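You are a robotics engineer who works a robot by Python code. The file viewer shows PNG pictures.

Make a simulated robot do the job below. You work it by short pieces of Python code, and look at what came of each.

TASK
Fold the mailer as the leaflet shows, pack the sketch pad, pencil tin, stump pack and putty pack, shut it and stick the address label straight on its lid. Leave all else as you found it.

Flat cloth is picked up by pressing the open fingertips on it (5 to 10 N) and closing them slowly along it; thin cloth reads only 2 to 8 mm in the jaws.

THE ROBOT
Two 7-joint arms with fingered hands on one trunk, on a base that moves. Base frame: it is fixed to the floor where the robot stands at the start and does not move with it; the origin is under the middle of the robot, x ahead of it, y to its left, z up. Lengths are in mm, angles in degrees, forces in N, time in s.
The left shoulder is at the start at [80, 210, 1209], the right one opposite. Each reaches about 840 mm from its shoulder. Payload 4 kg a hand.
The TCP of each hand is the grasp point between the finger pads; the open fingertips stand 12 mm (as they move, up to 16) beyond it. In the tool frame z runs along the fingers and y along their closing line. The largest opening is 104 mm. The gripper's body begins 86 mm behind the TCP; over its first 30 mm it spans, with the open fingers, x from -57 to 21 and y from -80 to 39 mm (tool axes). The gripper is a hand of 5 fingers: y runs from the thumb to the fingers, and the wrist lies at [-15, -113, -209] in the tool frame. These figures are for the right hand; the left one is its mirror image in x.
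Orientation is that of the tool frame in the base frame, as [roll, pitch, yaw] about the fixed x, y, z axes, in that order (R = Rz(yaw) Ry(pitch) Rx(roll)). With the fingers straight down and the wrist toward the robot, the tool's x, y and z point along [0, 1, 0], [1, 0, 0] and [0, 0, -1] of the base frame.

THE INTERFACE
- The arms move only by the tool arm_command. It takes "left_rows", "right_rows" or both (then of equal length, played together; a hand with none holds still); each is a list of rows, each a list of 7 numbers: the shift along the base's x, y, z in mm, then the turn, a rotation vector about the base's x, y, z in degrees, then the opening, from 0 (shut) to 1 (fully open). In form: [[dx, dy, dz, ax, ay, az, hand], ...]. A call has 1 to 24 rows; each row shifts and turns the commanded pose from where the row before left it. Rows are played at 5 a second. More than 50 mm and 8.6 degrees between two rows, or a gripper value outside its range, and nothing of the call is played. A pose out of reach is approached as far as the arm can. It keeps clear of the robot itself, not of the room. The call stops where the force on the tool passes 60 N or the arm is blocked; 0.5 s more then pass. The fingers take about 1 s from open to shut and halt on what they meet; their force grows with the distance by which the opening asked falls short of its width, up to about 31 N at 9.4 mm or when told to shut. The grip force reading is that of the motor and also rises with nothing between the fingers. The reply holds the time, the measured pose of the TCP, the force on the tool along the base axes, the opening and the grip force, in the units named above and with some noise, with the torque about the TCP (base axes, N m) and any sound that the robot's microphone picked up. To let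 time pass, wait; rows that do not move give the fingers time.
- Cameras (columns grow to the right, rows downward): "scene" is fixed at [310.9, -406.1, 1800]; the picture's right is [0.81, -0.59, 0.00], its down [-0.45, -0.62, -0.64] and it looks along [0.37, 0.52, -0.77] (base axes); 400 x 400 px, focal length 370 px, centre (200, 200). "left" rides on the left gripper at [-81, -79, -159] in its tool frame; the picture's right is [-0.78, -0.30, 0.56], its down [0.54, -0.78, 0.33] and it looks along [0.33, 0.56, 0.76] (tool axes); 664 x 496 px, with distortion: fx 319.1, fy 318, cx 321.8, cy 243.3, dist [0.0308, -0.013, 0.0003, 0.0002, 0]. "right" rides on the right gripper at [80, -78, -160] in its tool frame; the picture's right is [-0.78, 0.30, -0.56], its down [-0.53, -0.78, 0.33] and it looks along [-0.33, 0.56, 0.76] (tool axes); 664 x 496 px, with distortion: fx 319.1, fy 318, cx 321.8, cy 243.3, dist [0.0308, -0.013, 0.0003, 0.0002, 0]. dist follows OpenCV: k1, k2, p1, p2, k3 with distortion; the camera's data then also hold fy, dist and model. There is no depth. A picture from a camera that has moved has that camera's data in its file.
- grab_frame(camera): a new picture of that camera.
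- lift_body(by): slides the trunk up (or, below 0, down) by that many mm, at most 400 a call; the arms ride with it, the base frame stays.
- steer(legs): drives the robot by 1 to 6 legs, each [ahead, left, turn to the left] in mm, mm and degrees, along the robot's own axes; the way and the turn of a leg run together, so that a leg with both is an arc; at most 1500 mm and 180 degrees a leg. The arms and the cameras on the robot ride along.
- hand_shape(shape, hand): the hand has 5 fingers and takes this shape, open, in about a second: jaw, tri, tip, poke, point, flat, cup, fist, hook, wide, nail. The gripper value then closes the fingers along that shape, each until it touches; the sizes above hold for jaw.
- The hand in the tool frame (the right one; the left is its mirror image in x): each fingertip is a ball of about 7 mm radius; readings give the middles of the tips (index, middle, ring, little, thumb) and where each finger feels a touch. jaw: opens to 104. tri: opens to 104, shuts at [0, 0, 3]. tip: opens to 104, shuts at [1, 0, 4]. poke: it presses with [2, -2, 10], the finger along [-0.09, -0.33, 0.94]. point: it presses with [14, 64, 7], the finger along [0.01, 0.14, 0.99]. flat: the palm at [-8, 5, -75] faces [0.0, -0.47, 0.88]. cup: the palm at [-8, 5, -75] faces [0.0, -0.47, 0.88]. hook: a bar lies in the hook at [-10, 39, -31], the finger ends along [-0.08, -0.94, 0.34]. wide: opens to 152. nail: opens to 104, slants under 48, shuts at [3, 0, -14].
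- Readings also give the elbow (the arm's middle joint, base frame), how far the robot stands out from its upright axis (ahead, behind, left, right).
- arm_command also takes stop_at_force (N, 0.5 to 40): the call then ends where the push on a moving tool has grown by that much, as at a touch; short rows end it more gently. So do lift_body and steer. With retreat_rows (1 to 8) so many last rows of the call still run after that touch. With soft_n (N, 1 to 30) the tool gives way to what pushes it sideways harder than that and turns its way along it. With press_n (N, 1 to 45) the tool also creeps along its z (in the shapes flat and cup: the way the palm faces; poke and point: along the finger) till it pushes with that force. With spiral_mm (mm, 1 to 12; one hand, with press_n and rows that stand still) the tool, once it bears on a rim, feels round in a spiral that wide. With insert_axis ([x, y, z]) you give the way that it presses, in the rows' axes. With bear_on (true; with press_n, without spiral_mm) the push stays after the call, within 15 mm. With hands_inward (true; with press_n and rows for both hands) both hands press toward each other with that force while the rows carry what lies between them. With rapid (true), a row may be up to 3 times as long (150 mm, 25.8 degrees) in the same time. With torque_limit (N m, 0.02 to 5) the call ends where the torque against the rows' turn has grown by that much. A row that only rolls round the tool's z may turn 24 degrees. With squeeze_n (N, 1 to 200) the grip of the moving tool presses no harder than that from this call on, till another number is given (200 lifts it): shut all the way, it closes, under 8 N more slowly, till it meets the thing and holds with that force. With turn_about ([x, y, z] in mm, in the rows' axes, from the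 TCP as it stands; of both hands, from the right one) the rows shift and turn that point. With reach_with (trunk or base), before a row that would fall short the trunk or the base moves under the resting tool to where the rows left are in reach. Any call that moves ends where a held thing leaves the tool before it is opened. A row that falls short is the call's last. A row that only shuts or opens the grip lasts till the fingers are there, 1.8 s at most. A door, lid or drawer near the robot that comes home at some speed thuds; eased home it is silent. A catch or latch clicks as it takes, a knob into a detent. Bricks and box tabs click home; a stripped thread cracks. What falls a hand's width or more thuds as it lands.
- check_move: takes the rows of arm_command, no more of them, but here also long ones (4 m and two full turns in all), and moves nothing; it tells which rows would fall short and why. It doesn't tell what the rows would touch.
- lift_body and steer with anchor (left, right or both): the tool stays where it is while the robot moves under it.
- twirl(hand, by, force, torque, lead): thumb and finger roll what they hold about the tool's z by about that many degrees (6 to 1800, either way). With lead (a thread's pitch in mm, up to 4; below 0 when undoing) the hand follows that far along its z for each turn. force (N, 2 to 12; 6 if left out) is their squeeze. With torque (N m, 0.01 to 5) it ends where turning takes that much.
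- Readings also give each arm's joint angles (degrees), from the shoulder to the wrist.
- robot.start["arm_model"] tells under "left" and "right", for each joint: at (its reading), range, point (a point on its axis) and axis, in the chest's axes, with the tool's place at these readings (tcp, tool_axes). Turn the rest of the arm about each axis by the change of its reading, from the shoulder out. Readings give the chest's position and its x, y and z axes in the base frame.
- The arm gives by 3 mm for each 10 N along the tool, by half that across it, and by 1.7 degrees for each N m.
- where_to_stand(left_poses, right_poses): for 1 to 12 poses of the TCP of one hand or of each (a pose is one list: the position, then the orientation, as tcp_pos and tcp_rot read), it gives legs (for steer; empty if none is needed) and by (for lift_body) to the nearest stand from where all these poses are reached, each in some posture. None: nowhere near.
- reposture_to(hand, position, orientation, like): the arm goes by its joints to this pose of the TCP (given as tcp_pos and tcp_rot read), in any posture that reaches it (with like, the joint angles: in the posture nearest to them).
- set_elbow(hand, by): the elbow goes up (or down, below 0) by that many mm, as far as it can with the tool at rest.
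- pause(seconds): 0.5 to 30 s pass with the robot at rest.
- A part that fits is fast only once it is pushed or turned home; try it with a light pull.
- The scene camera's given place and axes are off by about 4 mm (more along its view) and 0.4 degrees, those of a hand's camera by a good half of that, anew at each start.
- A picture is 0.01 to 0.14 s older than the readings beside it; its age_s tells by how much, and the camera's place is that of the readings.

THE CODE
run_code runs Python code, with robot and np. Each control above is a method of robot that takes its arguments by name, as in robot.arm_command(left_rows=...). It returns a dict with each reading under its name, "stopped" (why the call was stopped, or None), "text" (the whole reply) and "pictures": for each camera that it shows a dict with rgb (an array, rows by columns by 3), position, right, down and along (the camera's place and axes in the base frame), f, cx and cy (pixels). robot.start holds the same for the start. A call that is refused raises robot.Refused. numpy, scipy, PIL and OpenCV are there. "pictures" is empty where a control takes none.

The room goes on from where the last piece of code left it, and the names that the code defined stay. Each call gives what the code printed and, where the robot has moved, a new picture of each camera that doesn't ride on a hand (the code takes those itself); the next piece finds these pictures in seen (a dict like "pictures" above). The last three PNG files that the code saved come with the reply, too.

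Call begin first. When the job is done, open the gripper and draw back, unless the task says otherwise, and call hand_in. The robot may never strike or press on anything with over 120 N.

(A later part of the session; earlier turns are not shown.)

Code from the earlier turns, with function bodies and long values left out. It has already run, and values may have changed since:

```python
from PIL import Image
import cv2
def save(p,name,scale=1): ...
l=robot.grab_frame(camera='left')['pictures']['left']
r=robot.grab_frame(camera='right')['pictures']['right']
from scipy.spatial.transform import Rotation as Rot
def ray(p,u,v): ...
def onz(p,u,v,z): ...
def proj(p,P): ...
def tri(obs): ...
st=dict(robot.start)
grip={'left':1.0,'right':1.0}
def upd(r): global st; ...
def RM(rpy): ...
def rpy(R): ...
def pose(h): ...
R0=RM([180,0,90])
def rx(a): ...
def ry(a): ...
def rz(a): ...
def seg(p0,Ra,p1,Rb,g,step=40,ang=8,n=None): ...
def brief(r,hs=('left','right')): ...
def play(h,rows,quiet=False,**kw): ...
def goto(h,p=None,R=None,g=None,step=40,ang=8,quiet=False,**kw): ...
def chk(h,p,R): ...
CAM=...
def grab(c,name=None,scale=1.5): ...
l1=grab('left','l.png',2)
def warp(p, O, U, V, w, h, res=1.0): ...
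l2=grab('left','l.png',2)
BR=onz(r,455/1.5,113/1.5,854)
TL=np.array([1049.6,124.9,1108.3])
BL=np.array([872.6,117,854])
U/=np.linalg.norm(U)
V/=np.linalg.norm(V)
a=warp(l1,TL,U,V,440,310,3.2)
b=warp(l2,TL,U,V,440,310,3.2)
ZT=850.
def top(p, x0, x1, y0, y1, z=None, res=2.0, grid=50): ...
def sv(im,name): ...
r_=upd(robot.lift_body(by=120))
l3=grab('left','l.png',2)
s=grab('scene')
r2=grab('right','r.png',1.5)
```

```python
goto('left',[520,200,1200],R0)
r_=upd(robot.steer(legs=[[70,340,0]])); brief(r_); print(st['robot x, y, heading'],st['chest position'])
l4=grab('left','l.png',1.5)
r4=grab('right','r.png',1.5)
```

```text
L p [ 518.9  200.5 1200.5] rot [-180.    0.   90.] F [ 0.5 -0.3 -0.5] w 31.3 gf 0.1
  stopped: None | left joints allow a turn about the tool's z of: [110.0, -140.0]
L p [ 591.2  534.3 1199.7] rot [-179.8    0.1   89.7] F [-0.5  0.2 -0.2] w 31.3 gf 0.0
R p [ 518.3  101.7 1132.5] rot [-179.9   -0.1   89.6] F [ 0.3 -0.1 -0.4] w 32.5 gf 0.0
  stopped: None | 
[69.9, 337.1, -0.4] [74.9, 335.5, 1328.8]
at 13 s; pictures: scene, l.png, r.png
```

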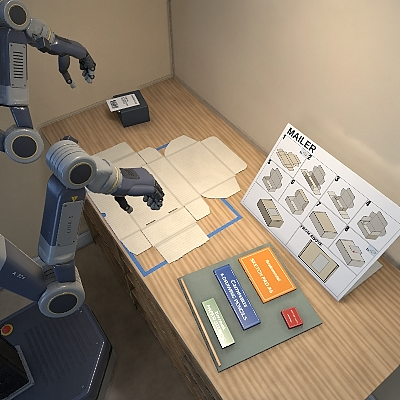

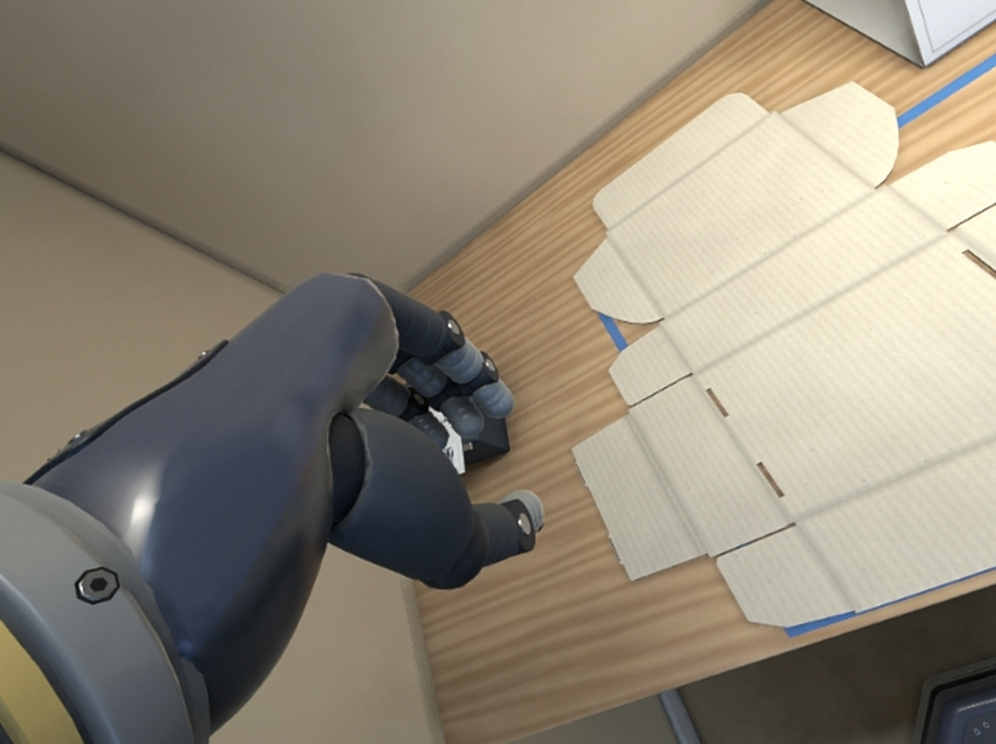

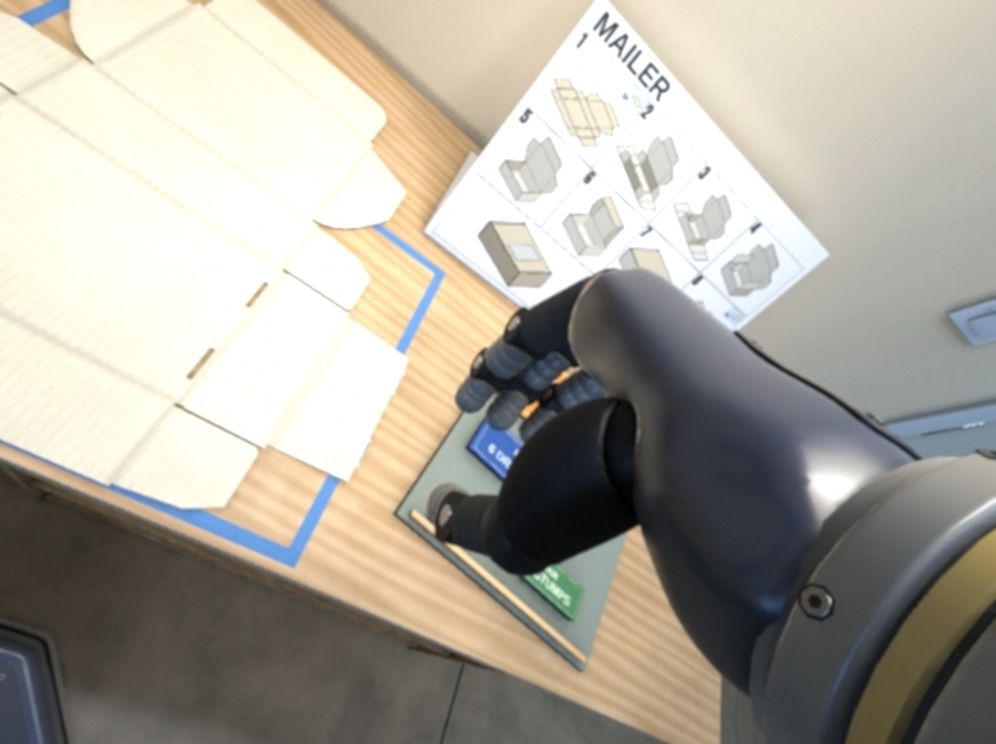

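```python
goto('right',[500,0,1130],R0,quiet=True)
goto('left',[620,540,1060],rz(-45)@R0)
l5=grab('left','l.png',1.5)
goto('left',[640,480,1000],rz(-70)@ry(-10)@R0)
l6=grab('left','l2.png',1.5)
goto('left',[600,620,1150],rz(-20)@R0,quiet=True)
goto('right',[620,180,1040],rz(50)@R0)
r5=grab('right','r.png',1.5)
```

```text
L p [ 617.2  538.3 1058.6] rot [-180.     0.1   45. ] F [ 0.4  0.1 -0.4] w 31.3 gf 0.1
  stopped: None | left joints allow a turn about the tool's z of: [20.0, -220.0]
L p [ 640.3  481.5 1002.2] rot [170.1   0.   20. ] F [ 0.5 -0.4 -0.7] w 31.3 gf 0.1
  stopped: None | left joints allow a turn about the tool's z of: [100.0, -240.0]
R p [ 620.   180.4 1038.6] rot [-179.9   -0.1  140. ] F [-0.7  0.3  0.9] w 32.5 gf 0.1
  stopped: None | right joints allow a turn about the tool's z of: [220.0, -140.0]
at 22 s; pictures: scene, l.png, l2.png, r.png
```

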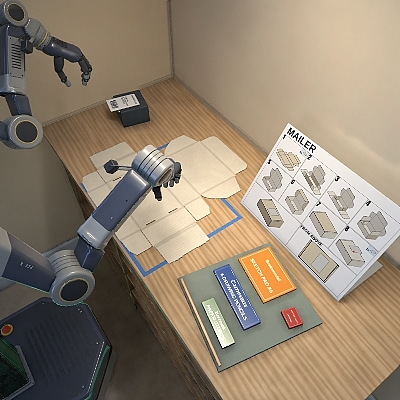

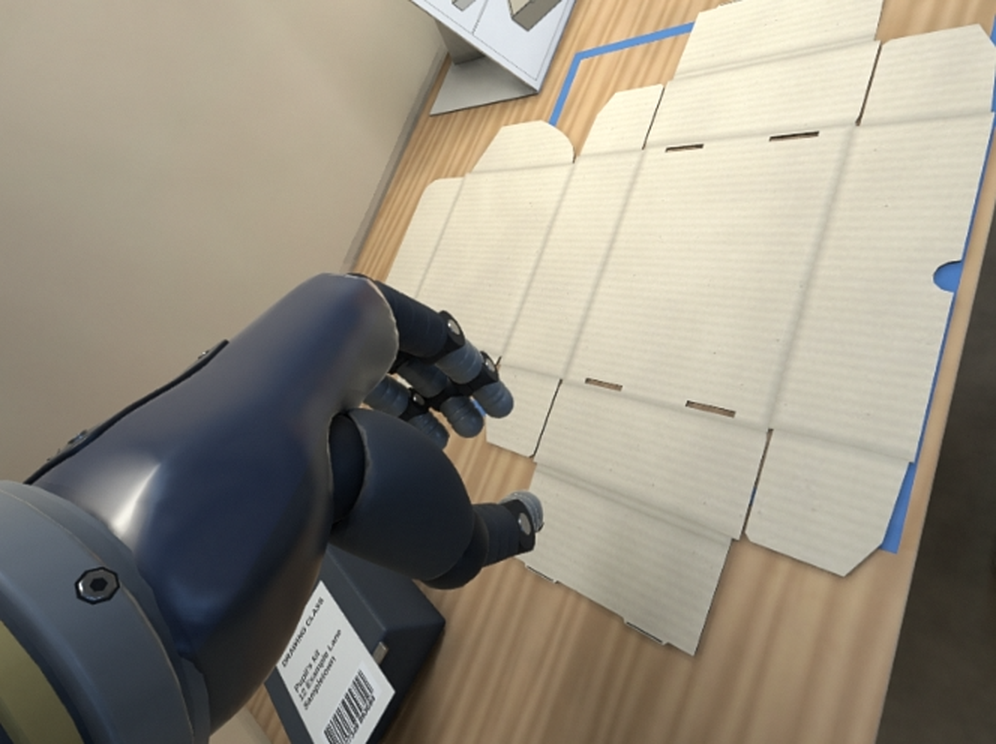

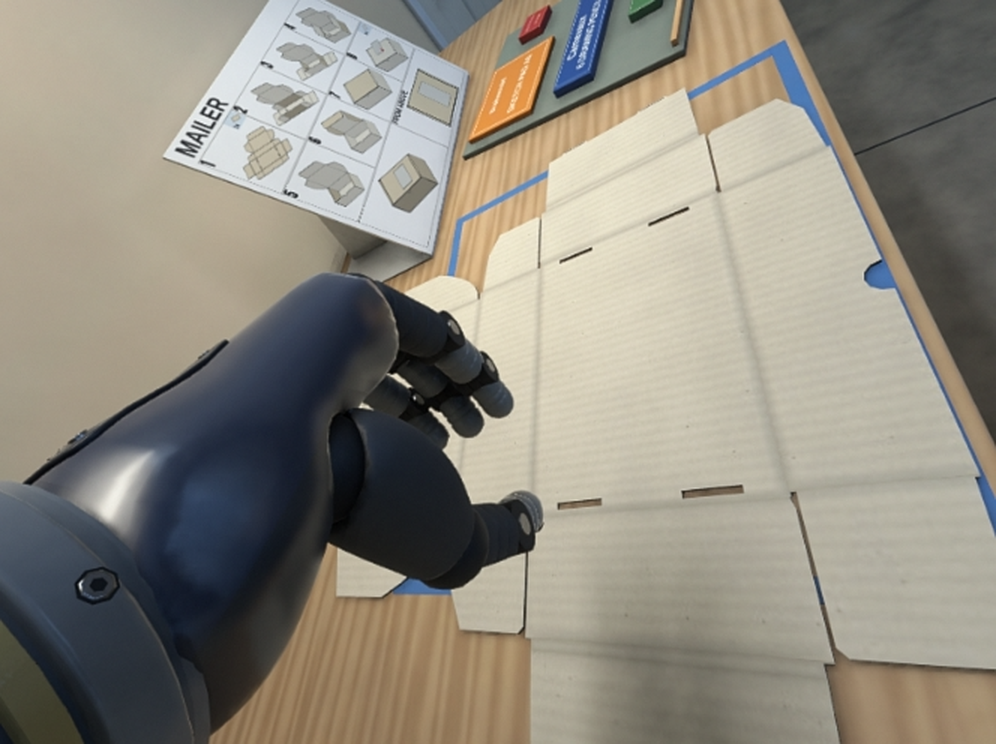

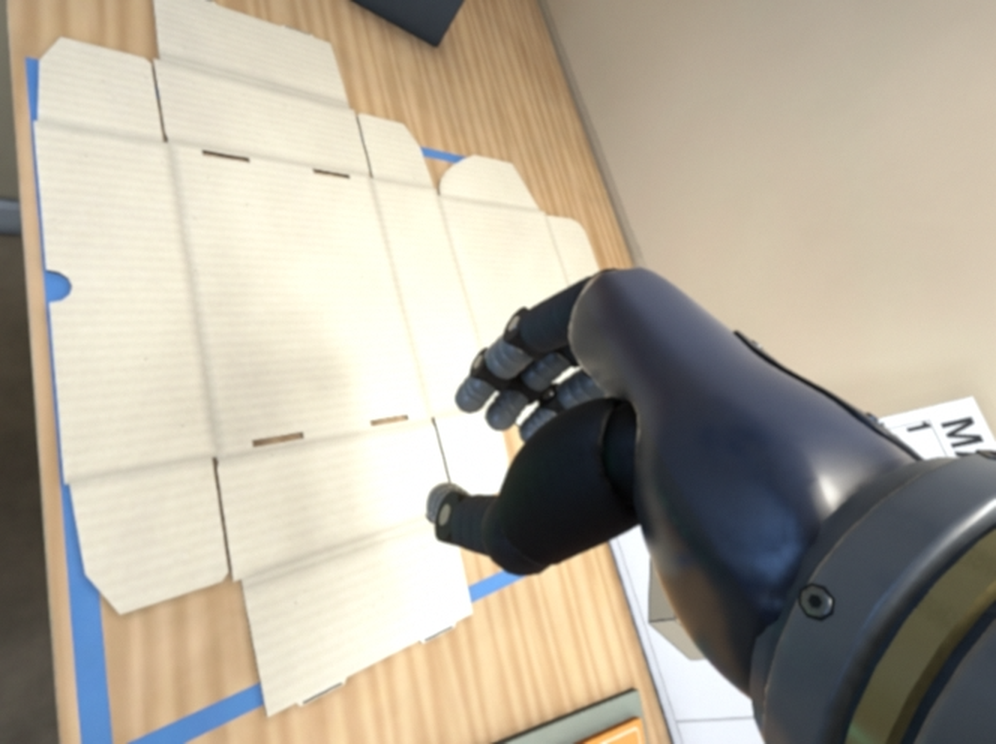

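```python
from scipy.optimize import least_squares
s0=robot.start['pictures']['scene']
PIC={'l':(l,1.5,'left'),'l1':(l1,2,'left'),'l3':(l3,2,'left'),'l4':(l4,1.5,'left'),'l5':(l5,1.5,'left'),'l6':(l6,1.5,'left'),
     'r':(r,1.5,'right'),'r2':(r2,1.5,'right'),'r4':(r4,1.5,'right'),'r5':(r5,1.5,'right'),'s':(s0,3,'scene')}
OBS={
'RB':dict(l3=(911,597),l5=(684,148),l6=(576,256),r4=(257,295),r5=(390,420)),
'RF':dict(l3=(972,697),l5=(794,136),l6=(669,216),r4=(201,364),r5=(278,439)),
'LB':dict(l4=(717,402),l5=(604,384),l6=(580,503),r5=(331,173),s=(414,507)),
'LF':dict(l3=(716,806),l4=(770,479),l5=(710,408),l6=(713,491),r5=(226,156)),
'T1':dict(l3=(974,350),l5=(577,53),l6=(456,221),r4=(445,273),l=(492,276),l1=(857,703),r2=(219,46),s=(726,655)),
'T2':dict(l6=(785,40),r4=(295,567),l=(651,640),s=(433,828)),
'T3':dict(l3=(709,982),l5=(896,553),l4=(789,637),r5=(26,58)),
'BL':dict(l3=(903,358),l4=(923,68),l5=(539,94),l6=(432,257),r4=(425,233),l=(449,281),l1=(762,687),s=(723,609)),
'TL':dict(l3=(712,47),l6=(163,157),l=(232,35),l1=(439,267),s=(866,369)),
'BR':dict(r=(455,113),r2=(492,242),s=(1018,903),l6=(468,72)),
'MFL':dict(l=(677,497),r2=(73,250),r4=(394,515),s=(533,836)),
'MFR':dict(r=(187,358),r2=(335,468),r4=(583,670),s=(657,1113)),
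'MBR':dict(r=(440,166),l=(919,12),r2=(485,290),s=(967,969)),
'MBL':dict(l=(584,197),l1=(1081,585),l3=(1118,252),l6=(463,157),r2=(325,124),r5=(637,690),s=(810,729)),
'innerLF':dict(l3=(585,905),l4=(631,580),l5=(694,656)),
'innerRF':dict(l3=(1245,643),l6=(685,88),r4=(347,481),r5=(268,716),l=(606,521),s=(507,790)),
'innerRB':dict(l3=(1088,464),r4=(408,358),r5=(473,614),l=(541,371),s=(628,717)),
'innerLB':dict(l4=(572,449),r5=(331,42),s=(376,426)),
'earLF':dict(l4=(749,621),l5=(844,576),r5=(61,38),l3=(676,962)),
'earRF':dict(l3=(1163,828),l5=(979,24),l6=(779,98),r4=(181,508),r5=(121,613)),
'wingR':dict(l3=(842,361),l4=(854,82),r4=(406,190),s=(721,570)),
'wingL':dict(l4=(573,277),s=(552,405)),
}
def corr(p,c):
    q=dict(p); A=np.array([p['right'],p['down'],p['along']],float).T
    u,_,vt=np.linalg.svd(A);A=u@vt
    q['position']=np.array(p['position'])+A@c[:3]
    B=A@Rot.from_rotvec(c[3:6],degrees=True).as_matrix()
    q['right'],q['down'],q['along']=B.T
    return q
names=list(OBS);ci={'left':0,'right':1,'scene':2}
X0=np.array([tri([(PIC[k][0],u/PIC[k][1],v/PIC[k][1]) for k,(u,v) in OBS[n].items()])[0] for n in names])
def res(x,verbose=False):
    C=x[:18].reshape(3,6);X=x[18:].reshape(-1,3);out=[]
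    Q={k:corr(v[0],C[ci[v[2]]]) for k,v in PIC.items()}
    for n,P in zip(names,X):
        e=[]
        for k,(u,v) in OBS[n].items():
            sc=PIC[k][1];d=proj(Q[k],P)[0]-np.array([u/sc,v/sc]);out+=list(d/0.7);e.append((k,round(float(np.linalg.norm(d)),1)))
        if verbose:print(n,P,e)
    out+=list((C/np.array([[2.5]*3+[.3]*3]*2+[[5]*3+[.5]*3])).ravel())
    return np.array(out)
sol=least_squares(res,np.r_[np.zeros(18),X0.ravel()],loss='soft_l1')
res(sol.x,True);CAL=dict(zip(ci,sol.x[:18].reshape(3,6)));print({k:np.round(v,2).tolist() for k,v in CAL.items()})
```

```text
RB [679.1 228.1 852.4] [('l3', 0.4), ('l5', 0.6), ('l6', 0.6), ('r4', 0.3), ('r5', 0.2)]
RF [595.  229.2 853.2] [('l3', 1.0), ('l5', 0.5), ('l6', 0.6), ('r4', 0.2), ('r5', 0.4)]
LB [681.3 456.  853.7] [('l4', 0.8), ('l5', 0.2), ('l6', 0.3), ('r5', 0.5), ('s', 0.1)]
LF [598.6 457.1 852.9] [('l3', 0.9), ('l4', 0.9), ('l5', 0.2), ('l6', 0.2), ('r5', 0.5)]
T1 [845.   73.9 848.1] [('l3', 0.2), ('l5', 0.9), ('l6', 1.6), ('r4', 1.0), ('l', 0.6), ('l1', 0.4), ('r2', 0.7), ('s', 1.0)]
T2 [482.5  80.4 849.1] [('l6', 0.4), ('r4', 0.3), ('l', 1.1), ('s', 0.6)]
T3 [488.1 515.1 848.4] [('l3', 1.2), ('l5', 0.5), ('l4', 0.7), ('r5', 0.1)]
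BL [878.  123.4 849.4] [('l3', 0.9), ('l4', 1.1), ('l5', 0.6), ('l6', 0.6), ('r4', 1.3), ('l', 1.0), ('l1', 0.3), ('s', 0.3)]
TL [1027.   120.1 1113.9] [('l3', 0.8), ('l6', 0.8), ('l', 1.6), ('l1', 0.7), ('s', 0.3)]
BR [ 869.1 -295.7  853.6] [('r', 0.5), ('r2', 0.7), ('s', 0.6), ('l6', 0.1)]
MFL [555.5  17.5 851.5] [('l', 0.2), ('r2', 2.2), ('r4', 1.2), ('s', 0.2)]
MFR [ 497.2 -244.3  855.4] [('r', 0.2), ('r2', 0.5), ('r4', 0.2), ('s', 0.1)]
MBR [ 786.  -311.1  855.5] [('r', 1.1), ('l', 0.3), ('r2', 0.9), ('s', 0.1)]
MBL [849.2 -50.2 852.1] [('l', 1.1), ('l1', 0.8), ('l3', 1.2), ('l6', 0.7), ('r2', 0.7), ('r5', 0.7), ('s', 0.8)]
innerLF [569.8 615.3 852.1] [('l3', 0.8), ('l4', 0.2), ('l5', 0.5)]
innerRF [562.4  72.8 851.7] [('l3', 0.7), ('l6', 0.5), ('r4', 0.4), ('r5', 0.1), ('l', 0.6), ('s', 0.1)]
innerRB [707.5  70.  851.8] [('l3', 0.9), ('r4', 1.6), ('r5', 0.7), ('l', 1.1), ('s', 0.3)]
innerLB [715.2 612.8 852.2] [('l4', 0.5), ('r5', 0.4), ('s', 0.7)]
earLF [507.6 536.7 851. ] [('l4', 0.3), ('l5', 0.3), ('r5', 0.2), ('l3', 1.0)]
earRF [501.6 155.3 854.6] [('l3', 17.6), ('l5', 0.8), ('l6', 0.9), ('r4', 26.8), ('r5', 2.8)]
wingR [911.6 167.  853.2] [('l3', 0.2), ('l4', 0.6), ('r4', 1.1), ('s', 0.2)]
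wingL [919.3 513.  850.2] [('l4', 0.1), ('s', 0.1)]
{'left': [-5.03, -0.27, 2.67, -0.14, 0.04, 0.1], 'right': [0.29, 0.48, -2.01, -0.45, 0.16, 0.26], 'scene': [5.3, 5.06, -4.92, -0.18, 0.4, 0.13]}
at 22 s; pictures: none, as the robot has not moved
```

```python
def grab(c,name=None,scale=1.5):
    rr=robot.grab_frame(camera=c); upd(rr); p=corr(rr['pictures'][c],CAL[c]); p['raw']=rr['pictures'][c]
    if name: save(p,name,scale)
    return p
L4,L5,L6,L3=[corr(p,CAL['left']) for p in (l4,l5,l6,l3)]
R5=corr(r5,CAL['right'])
sv(top(L5,460,1040,50,650,z=852,res=2),'a.png')
sv(top(L3,460,1040,50,650,z=852,res=2),'b.png')
sv(top(L4,460,1040,50,650,z=852,res=2),'c.png')
```

```text
at 22 s; pictures: a.png, b.png, c.png
```

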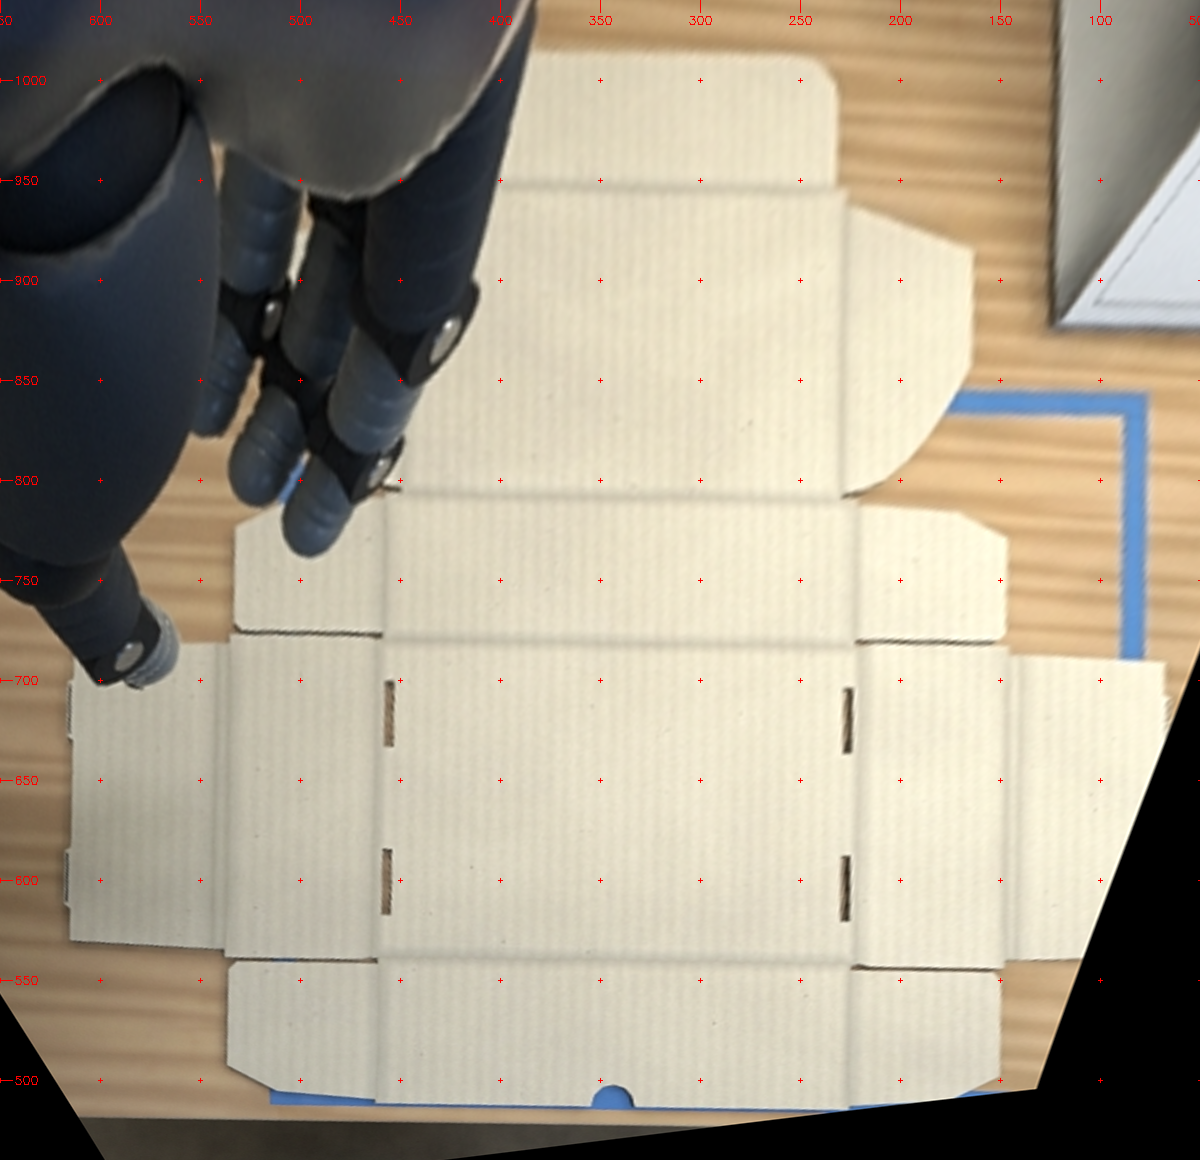

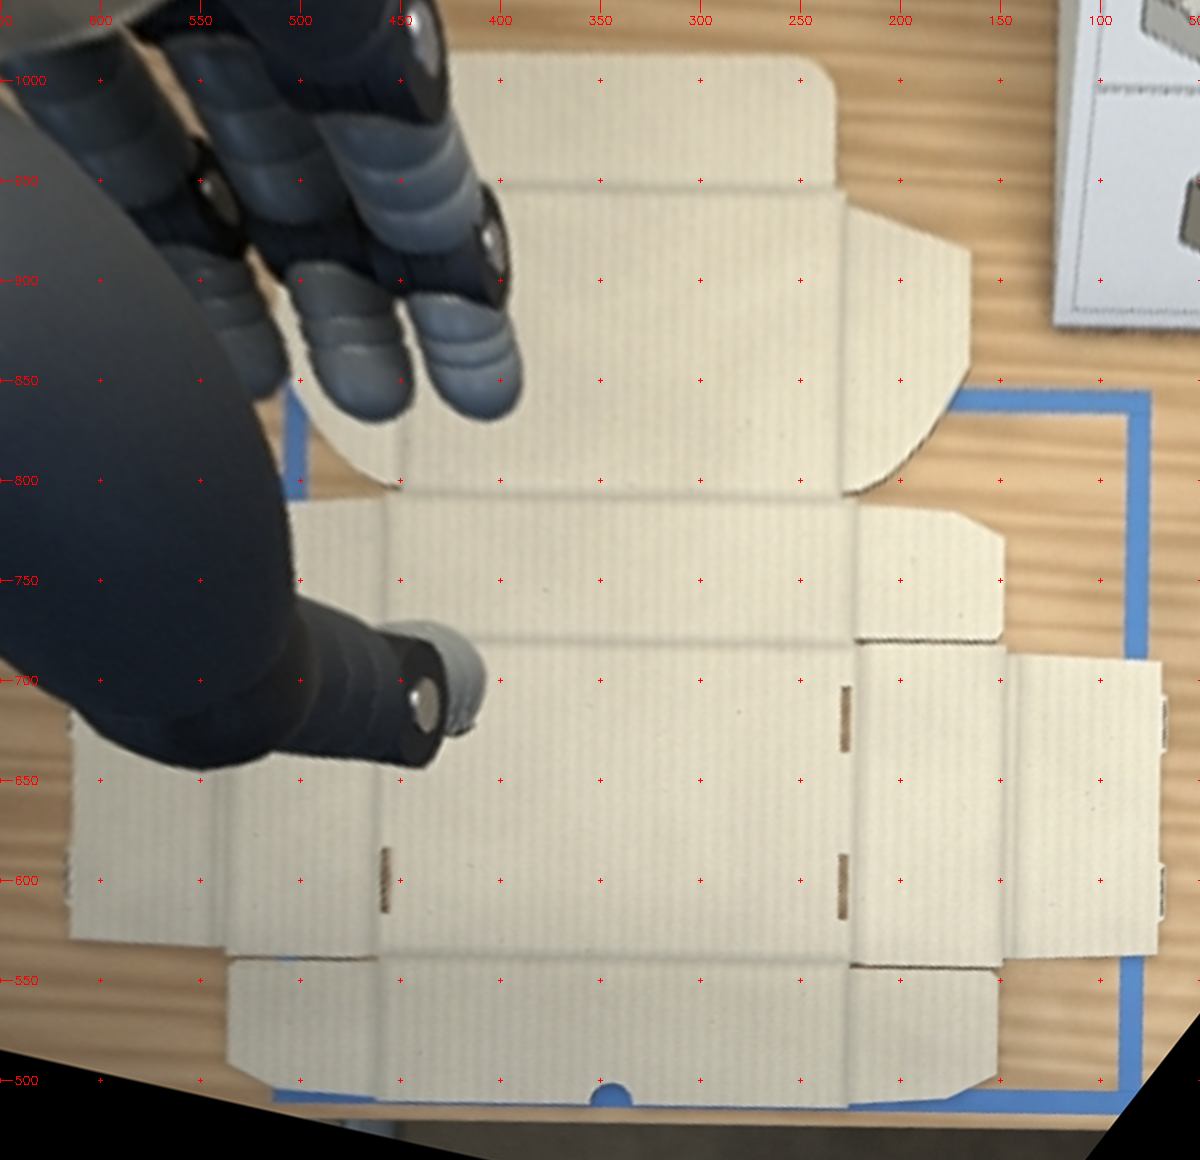

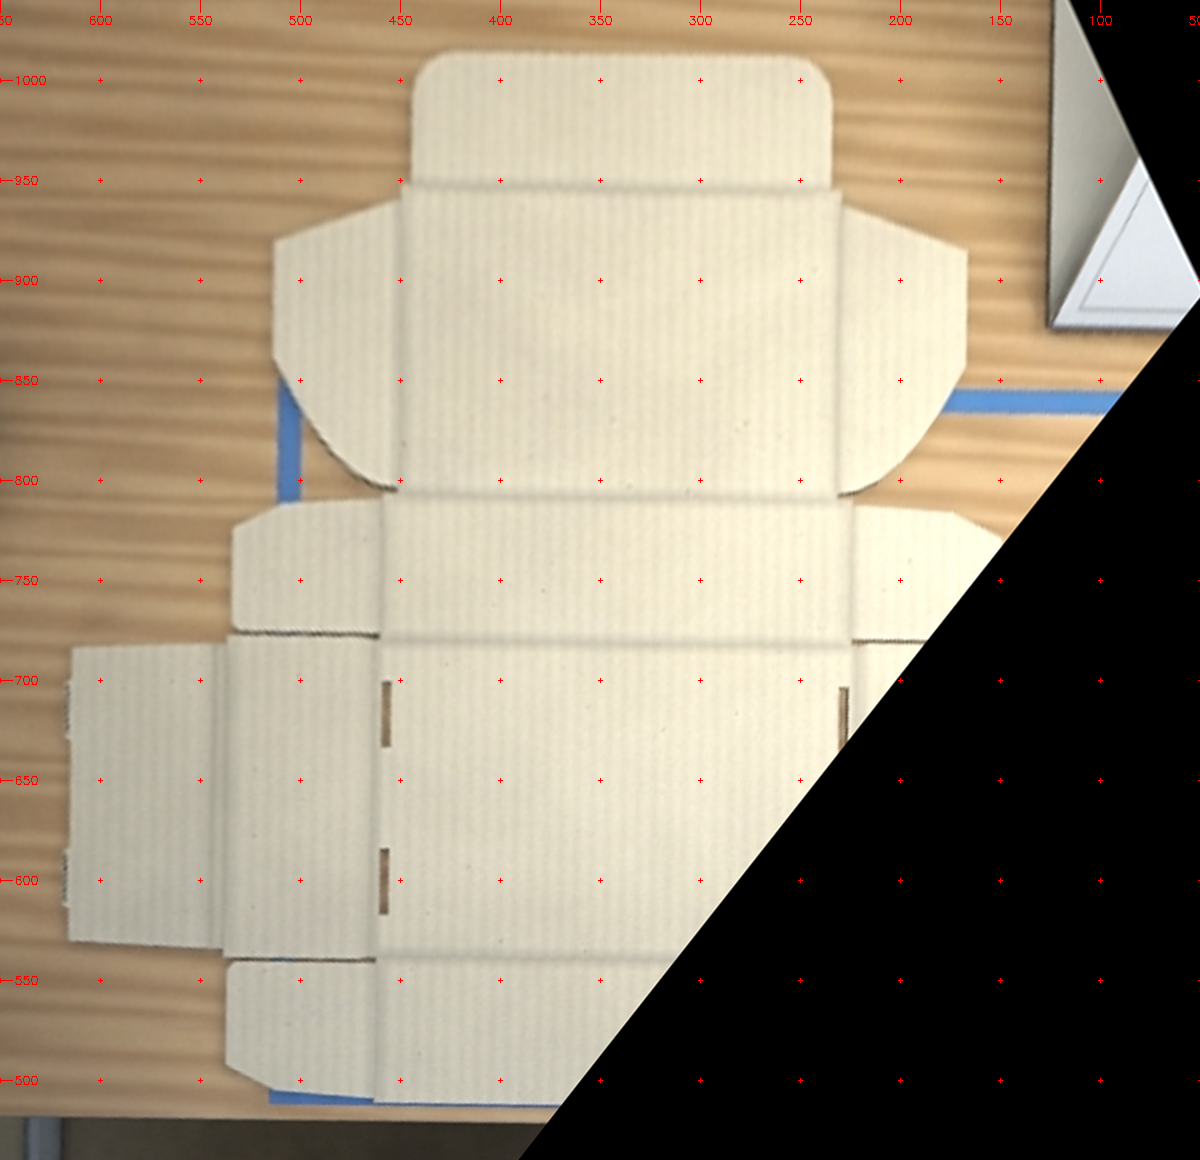

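```python
goto('right',[600,230,1080],R0,g=1.0,quiet=True)
# left camera looking sideways at right hand
R=rz(-85)@ry(-40)@R0
cam=np.array([560,560,1160.]);p=cam-R@CAM['left'][0];print(p,R@CAM['left'][1][2])
chk('left',p,R)
R=rz(-50)@ry(-20)@R0
cam=np.array([500,480,1200.]);p=cam-R@CAM['left'][0];print(p,R@CAM['left'][1][2])
chk('left',p,R)
```

```text
[ 655.2  405.5 1088.8] [ 0.4 -0.9 -0.2]
every row is in reach
left fingertips at the last pose, as now bent (base frame): [[650.0, 384.0, 1099.0], [667.0, 386.0, 1099.0], [683.0, 390.0, 1102.0], [698.0, 397.0, 1113.0], [653.0, 420.0, 1071.0]]
[ 644.6  434.2 1077.6] [ 0.8 -0.4 -0.5]
every row is in reach
left fingertips at the last pose, as now bent (base frame): [[654.0, 412.0, 1080.0], [667.0, 423.0, 1080.0], [678.0, 434.0, 1084.0], [689.0, 446.0, 1096.0], [630.0, 449.0, 1066.0]]
at 24 s; pictures: scene
```

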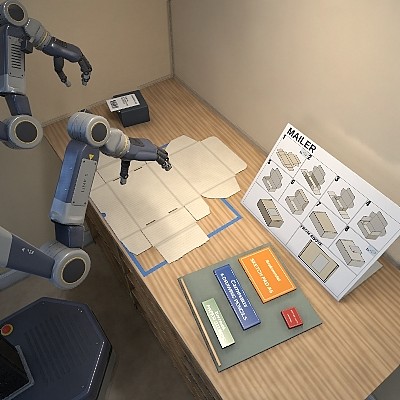

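```python
goto('right',[620,240,1080],R0,g=1.0,quiet=True)
R=rz(-55)@ry(-25)@R0
cam=np.array([540,480,1150.]);p=cam-R@CAM['left'][0]
goto('left',p,R)
def shape(h,sh):
    r=upd(robot.hand_shape(shape=sh,hand=h)); grip[h]=1.0; return r
def setg(h,g,**kw):
    return play(h,[[0,0,0,0,0,0,g]],quiet=True,**kw)
def sideview(p,h='right',res=2.2):
    P,R=pose(h)
    # plane tool x=0 ; picture right = +y tool, down = +z tool
    im=warp(p,P+R@np.array([0,-130,-170.]),R[:,1],R[:,2],260,200,res).copy()
    for y in range(-120,121,20):
        for z in range(-160,21,20):
            cv2.drawMarker(im,(int((y+130)*res),int((z+170)*res)),(255,0,0) if y and z else (0,255,0),cv2.MARKER_CROSS,4,1)
    return im
ims=[];TIPS={}
for sh,g in (('jaw',1),('jaw',0),('nail',1),('nail',0.4),('nail',0),('poke',1)):
    if st['right_shape']!=sh: shape('right',sh)
    setg('right',g)
    p=grab('left'); TIPS[(sh,g)]=np.array(st['right_fingertips']); print(sh,g,st['right_gripper_width'],st['right_fingertips'])
    im=sideview(p);cv2.putText(im,f'{sh} {g}',(5,20),0,0.7,(255,255,0),2);ims.append(im)
save(p,'l.png',1.5)
sv(np.vstack([np.hstack(ims[:3]),np.hstack(ims[3:])]),'a.png')
```

```text
L p [ 687.3  413.5 1036.3] rot [155.4   0.3  35.1] F [-0.3 -0.7  0.3] w 31.3 gf 0.1
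  stopped: None | left joints allow a turn about the tool's z of: [110.0, -220.0]
jaw 1 97.0 [[6.0, 58.1, 2.9], [-11.2, 59.0, 3.9], [-28.0, 59.5, -0.1], [-43.3, 57.0, -19.1], [-0.1, -59.3, 2.2]]
jaw 0 0.1 [[6.2, 4.6, 3.6], [-11.4, 3.9, 4.0], [-27.2, 4.4, 0.2], [-42.7, 5.6, -12.7], [-0.2, -6.4, 2.7]]
nail 1 97.4 [[0.8, 56.7, 3.0], [-8.8, -4.0, -47.0], [-25.5, -7.4, -53.9], [-36.0, -9.0, -60.9], [0.0, -59.9, 1.7]]
nail 0.4 41.0 [[0.6, 27.8, -13.2], [-8.8, -4.0, -47.0], [-25.0, -7.0, -56.3], [-36.5, -7.9, -61.5], [0.8, -29.1, -14.3]]
nail 0 0.0 [[4.1, 4.8, -13.9], [-8.8, -4.0, -47.0], [-25.0, -7.0, -56.3], [-36.5, -7.9, -61.5], [3.7, -7.1, -14.3]]
poke 1 0.0 [[1.8, 3.0, 3.3], [-8.9, -3.6, -46.8], [-24.8, -7.4, -55.0], [-36.8, -9.2, -62.0], [7.4, -1.8, -39.9]]
at 41 s; pictures: scene, l.png, a.png
```

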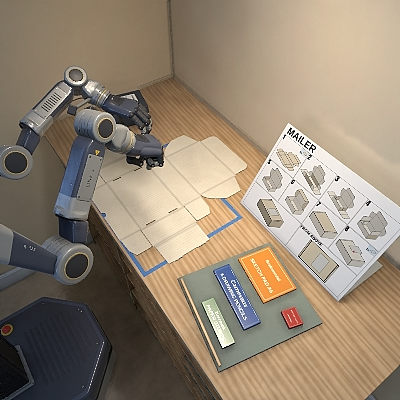

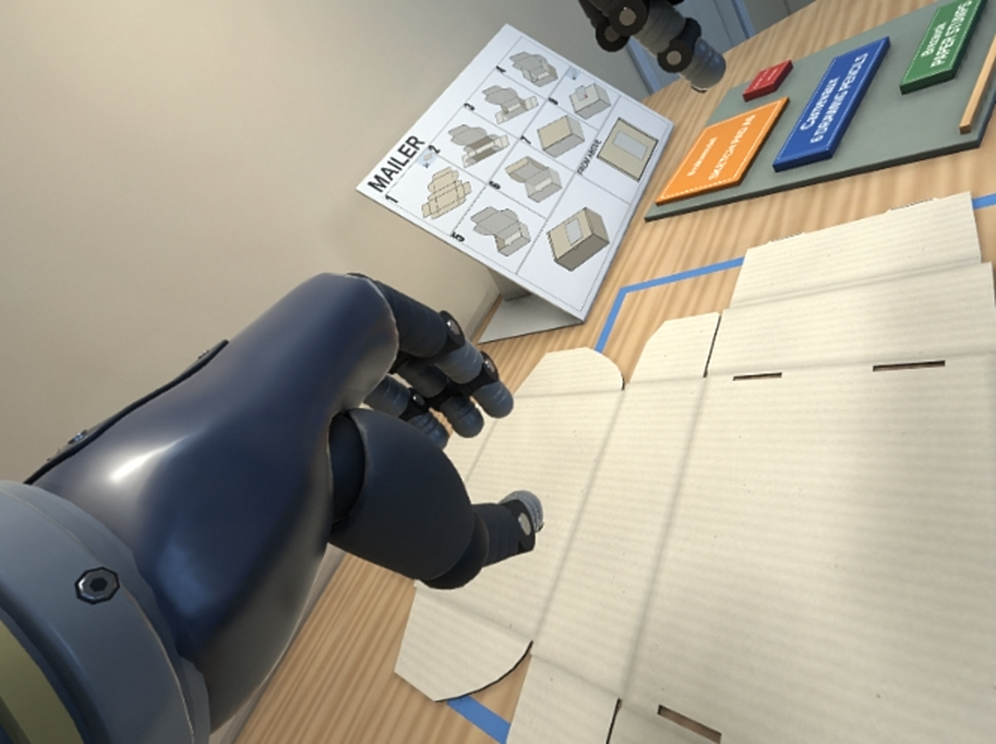

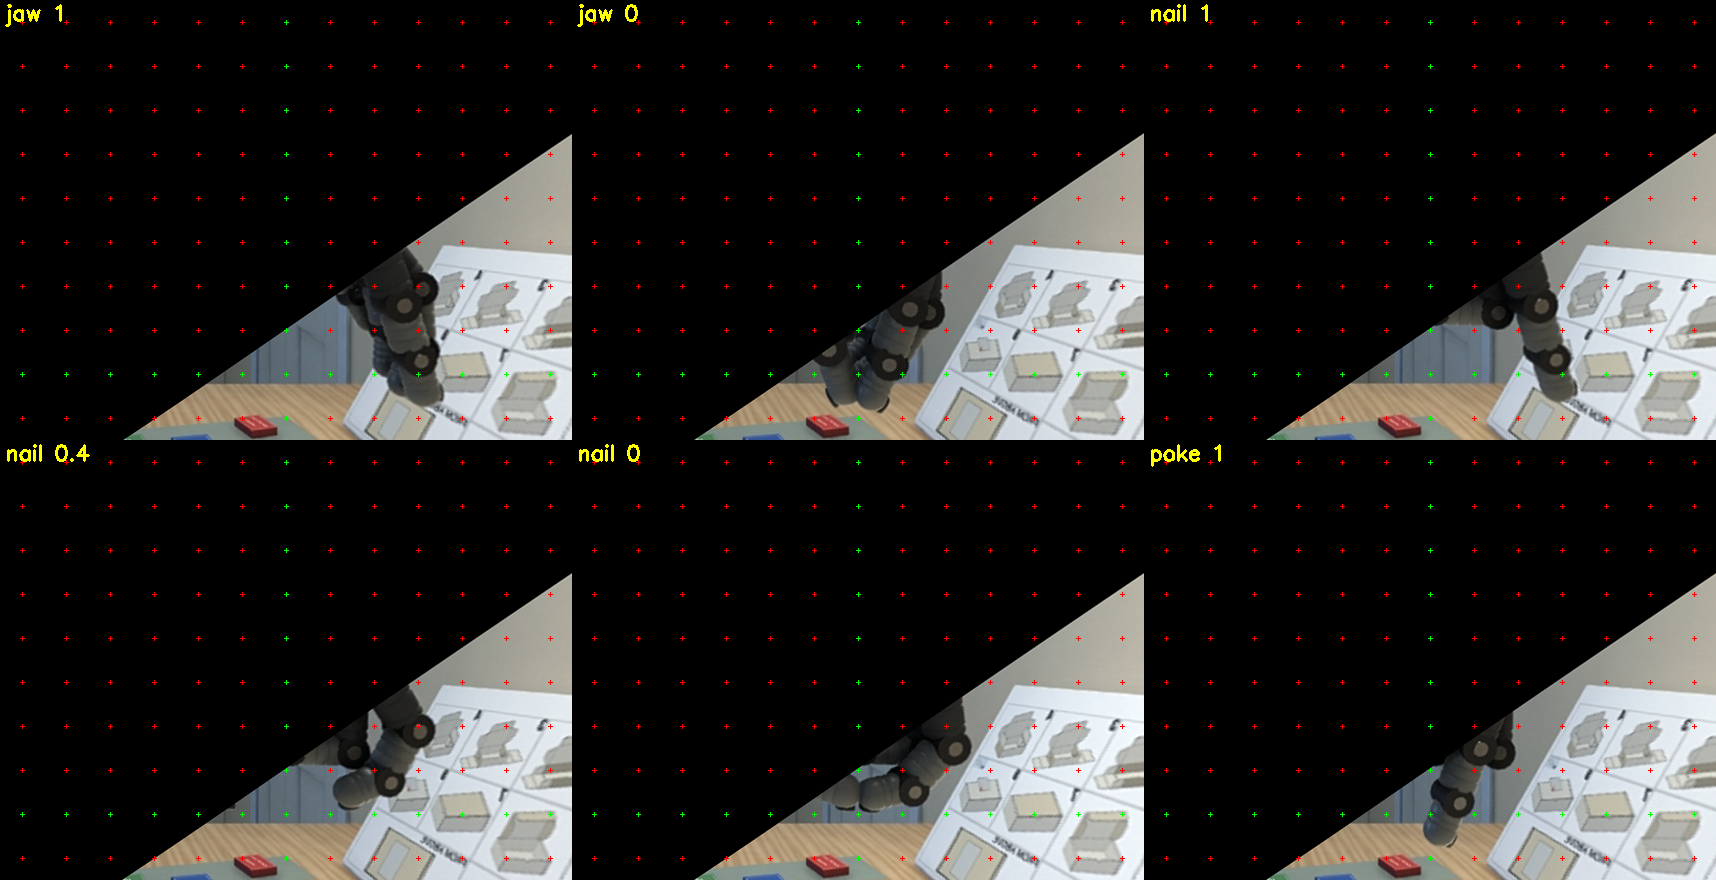

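```python
R=rz(-55)@ry(-50)@R0
cam=np.array([560,500,1190.]);p=cam-R@CAM['left'][0];print(p,R@CAM['left'][1][2])
goto('left',p,R)
ims=[]
for sh,g in (('jaw',1),('jaw',0),('nail',0.44),('poke',1),('point',1),('wide',1)):
    if st['right_shape']!=sh: shape('right',sh)
    setg('right',g)
    p=grab('left'); TIPS[(sh,g)]=np.array(st['right_fingertips']); print(sh,g,st['right_gripper_width'],st['right_fingertips'])
    im=sideview(p);cv2.putText(im,f'{sh} {g}',(5,20),0,0.7,(255,255,0),2);ims.append(im)
save(p,'l.png',1.5)
sv(np.vstack([np.hstack(ims[:3]),np.hstack(ims[3:])]),'a.png')
```

```text
[ 725.4  405.7 1148. ] [ 0.8 -0.6 -0.1]
L p [ 722.5  404.1 1150.6] rot [130.    0.   34.9] F [ 1.  -0.2  0.7] w 31.3 gf 0.0
  stopped: None | left joints allow a turn about the tool's z of: [110.0, -250.0]
jaw 1 97.9 [[6.2, 56.8, 2.5], [-10.6, 59.2, 4.3], [-26.8, 59.2, 1.5], [-43.0, 55.1, -18.1], [-0.4, -59.7, 2.8]]
jaw 0 12.6 [[5.9, 40.1, 4.2], [-11.2, 3.0, 4.5], [-27.0, 3.8, 0.0], [-42.5, 6.0, -12.2], [1.6, -2.9, 3.4]]
nail 0.44 44.4 [[1.2, 29.9, -13.8], [-9.2, -4.0, -46.5], [-25.2, -7.0, -54.5], [-36.1, -8.3, -62.1], [0.7, -28.7, -15.0]]
poke 1 0.0 [[1.8, 0.0, 3.5], [-8.4, -2.9, -47.2], [-25.1, -7.7, -54.5], [-36.6, -9.4, -61.0], [6.0, -3.5, -40.6]]
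point 1 0.0 [[12.9, 57.8, 3.2], [-9.1, -7.4, -56.4], [-25.0, -9.5, -64.0], [-36.8, -10.8, -67.2], [17.6, 30.8, -26.0]]
wide 1 152.1 [[6.2, 81.5, -13.5], [-10.8, 82.8, -14.4], [-28.0, 84.5, -16.9], [-46.0, 77.4, -38.2], [0.1, -84.1, -15.4]]
at 58 s; pictures: scene, l.png, a.png
```

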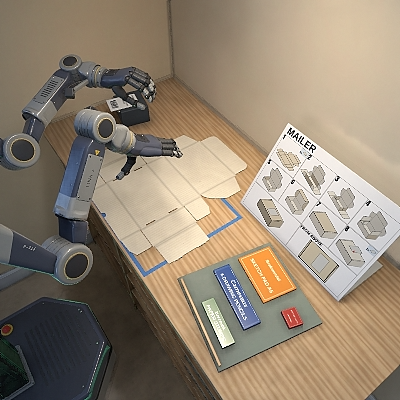

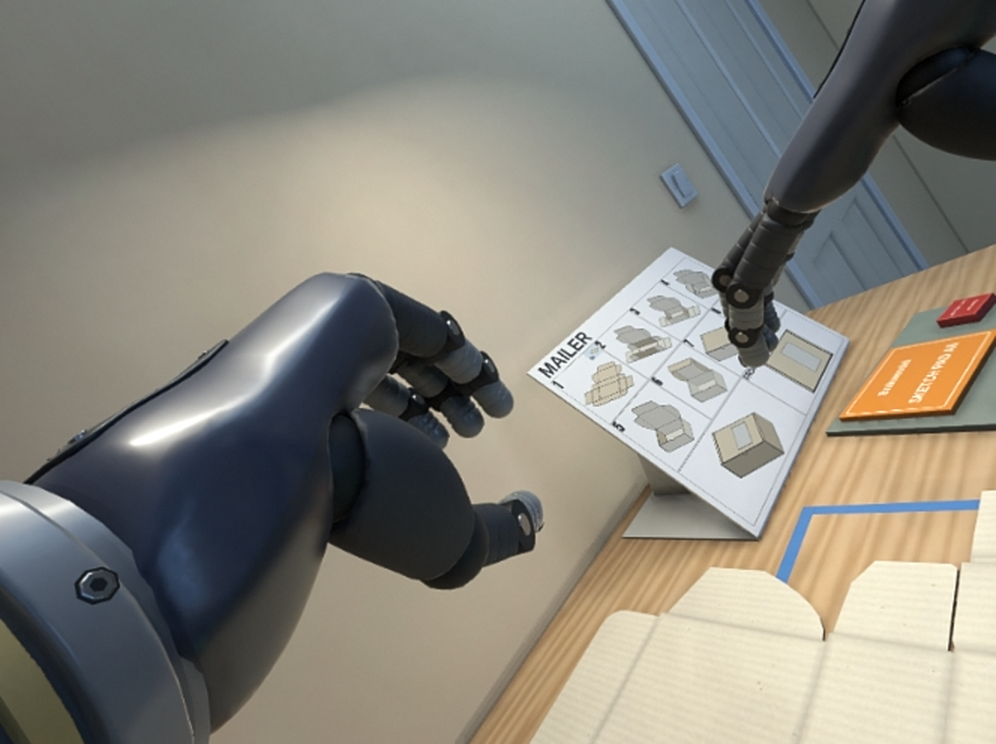

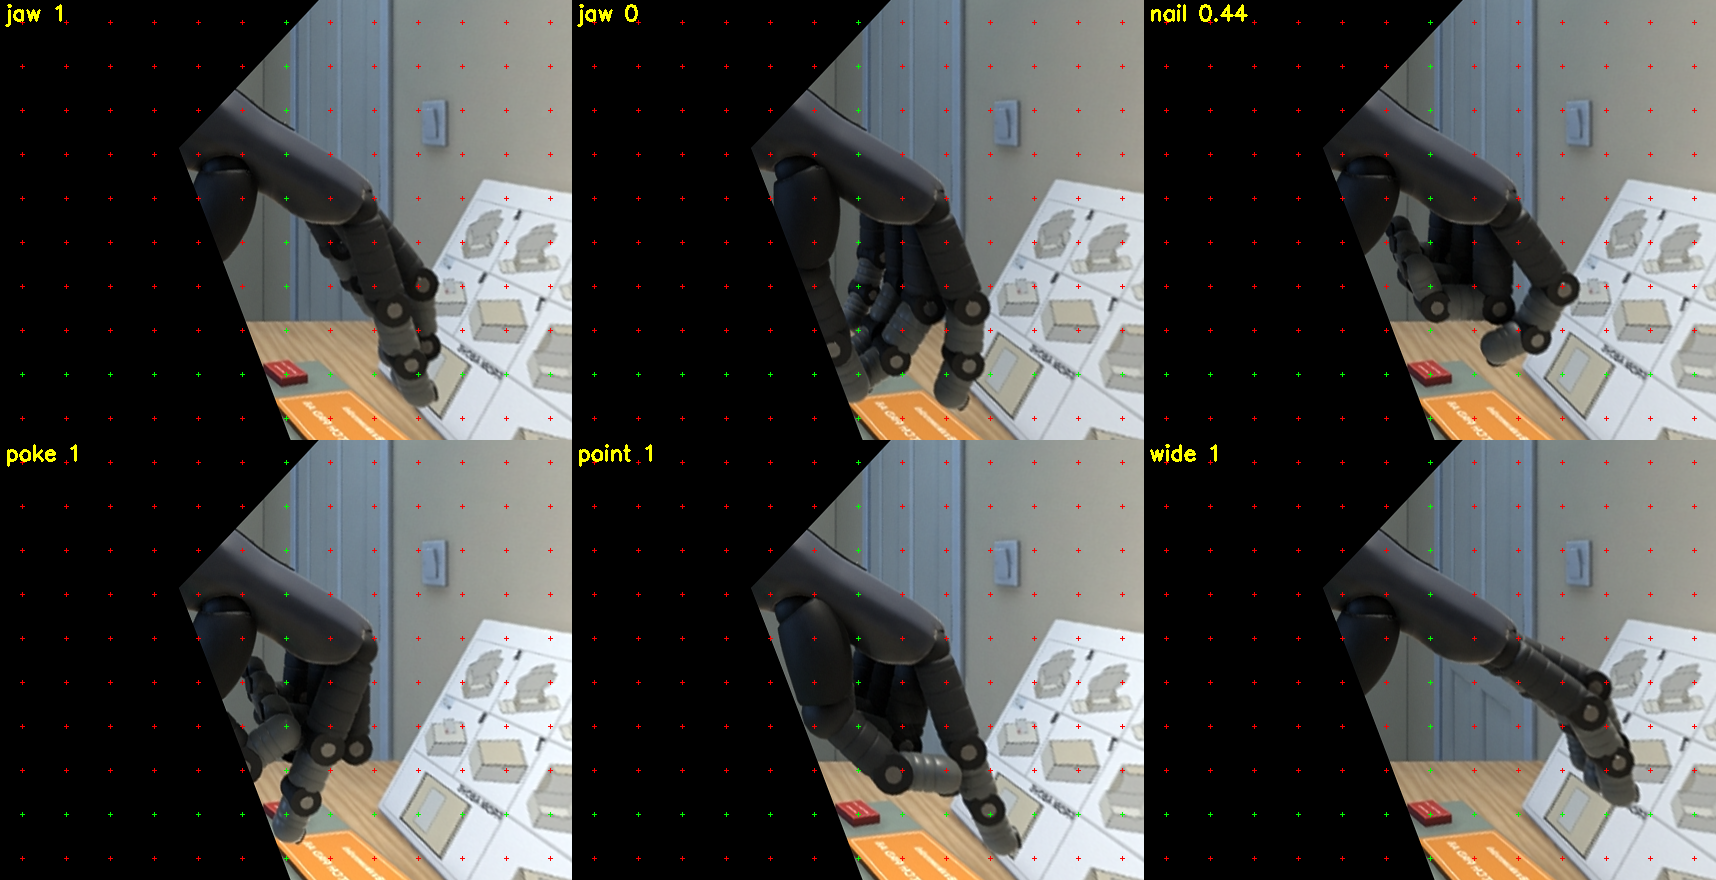

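```python
shape('right','point')
goto('right',[500,60,1050],rz(20)@R0,quiet=True)
goto('left',[640,400,1050],rz(-60)@R0,g=1.0,quiet=True)
chk('left',[640,342,865],rz(-90)@R0)
chk('left',[640,342,865],rz(-70)@R0)
print(st['left_joint angles'],st['left_elbow'],st['chest position'])
```

```text
every row is in reach
left fingertips at the last pose, as now bent (base frame): [[633.0, 283.0, 865.0], [650.0, 282.0, 864.0], [667.0, 282.0, 868.0], [682.0, 285.0, 887.0], [638.0, 401.0, 865.0]]
every row is in reach
left fingertips at the last pose, as now bent (base frame): [[653.0, 285.0, 865.0], [669.0, 290.0, 864.0], [685.0, 296.0, 868.0], [699.0, 303.0, 887.0], [618.0, 398.0, 865.0]]
[-23.1, 46.9, 31.2, 75.7, 10.6, -99.5, -59.3] [338.5, 454.3, 1110.7] [73.9, 334.8, 1329.3]
at 64 s; pictures: scene
```

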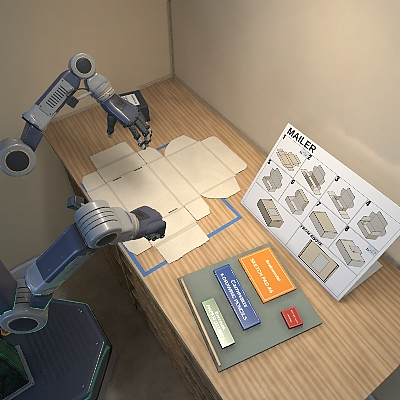

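```python
def tips(h):
    p,R=pose(h); return p+np.array(st[h+'_fingertips'])@R.T
def brief(r,hs=('left','right')):
    for h in hs:
        print(h[0].upper(),'p',np.array(r[h+'_tcp_pos']),'rot',np.array(r[h+'_tcp_rot']),'F',np.array(r[h+'_force']),'w',r[h+'_gripper_width'],'gf',r[h+'_gripper_force'])
    skip=('tcp_pos','tcp_rot','force','torque','gripper_width','gripper_force','shape','fingertips','joint angles','elbow')
    ex=[ln for ln in r['text'].split('\n') if not ln.startswith(tuple(a+k+':' for a in('left_','right_') for k in skip)+('clock','trunk travel','robot x','stands out','chest')) and 'joints allow' not in ln]
    if ex or r['stopped']: print('  stopped:',r['stopped'],'|',' / '.join(ex))
goto('left',[645,360,885],rz(-75)@R0,quiet=True)
goto('left',[645,360,850],step=4,stop_at_force=2.5)
print(tips('left'))
r_=upd(robot.pause(seconds=0.5));print(r_['text'])
```

```text
L p [645.2 359.9 864.2] rot [179.8   0.1  15.3] F [ 0.2  0.  -0.1] w 96.9 gf 0.0
  stopped: stopped in row 9 (left hand): the force on the tool changed by as much as was asked; the commanded pose now lies on the row's line, as far along as the tool got | stopped in row 9 (left hand): the force on the tool changed by as much as was asked; the commanded pose now lies on the row's line, as far along as the tool got
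[[654.6 302.7 861.7]
 [671.6 306.2 860.5]
 [688.  310.  864.5]
 [701.8 315.7 883.4]
 [628.5 417.6 860.9]]
clock: 70.8
left_tcp_pos: [645.5, 359.2, 864.7]
left_tcp_rot: [179.8, 0.0, 15.3]
left_force: [0.1, -0.7, 0.6]
left_mean force: [0.13, 0.17, 0.73]
left_torque: [-0.1, -0.06, 0.01]
left_gripper_width: 96.7
left_gripper_force: 0.0
left_shape: jaw
left_fingertips: [[-6.0, 57.7, 2.7], [11.3, 58.7, 3.9], [28.1, 59.4, -0.1], [42.9, 57.6, -19.1], [-0.9, -60.1, 3.1]]
left_touch: [-, [8.7, 61.4, 11.4], -, -, -]
left_joint angles: [-20.2, 42.7, 30.3, 43.0, 17.2, -74.4, -82.5]
left_elbow: [331.0, 470.4, 1097.1]
right_tcp_pos: [499.8, 59.5, 1050.6]
right_tcp_rot: [180.0, -0.4, 110.1]
right_force: [0.0, -0.3, 0.2]
right_mean force: [-0.19, -0.03, 0.07]
right_torque: [0.02, -0.01, 0.0]
right_gripper_width: 96.2
right_gripper_force: 0.0
right_shape: point
right_fingertips: [[14.3, 61.7, 0.9], [-8.4, -7.0, -57.3], [-25.5, -10.4, -62.4], [-36.8, -10.4, -66.9], [18.1, 29.7, -26.8]]
right_joint angles: [38.0, 18.1, -14.6, 116.8, 29.9, -103.1, -28.2]
right_elbow: [204.4, 72.3, 1036.8]
trunk travel left (down, up): [-704.0, 136.0]
robot x, y, heading: [69.9, 337.1, -0.4]
stands out: [640.0, 270.0, 292.0, 375.0]
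chest position: [73.7, 334.9, 1329.5]
chest axes: [[1.0, -0.0052, -0.0024], [0.0052, 1.0, 0.0007], [0.0024, -0.0007, 1.0]]
at 71 s; pictures: scene
```

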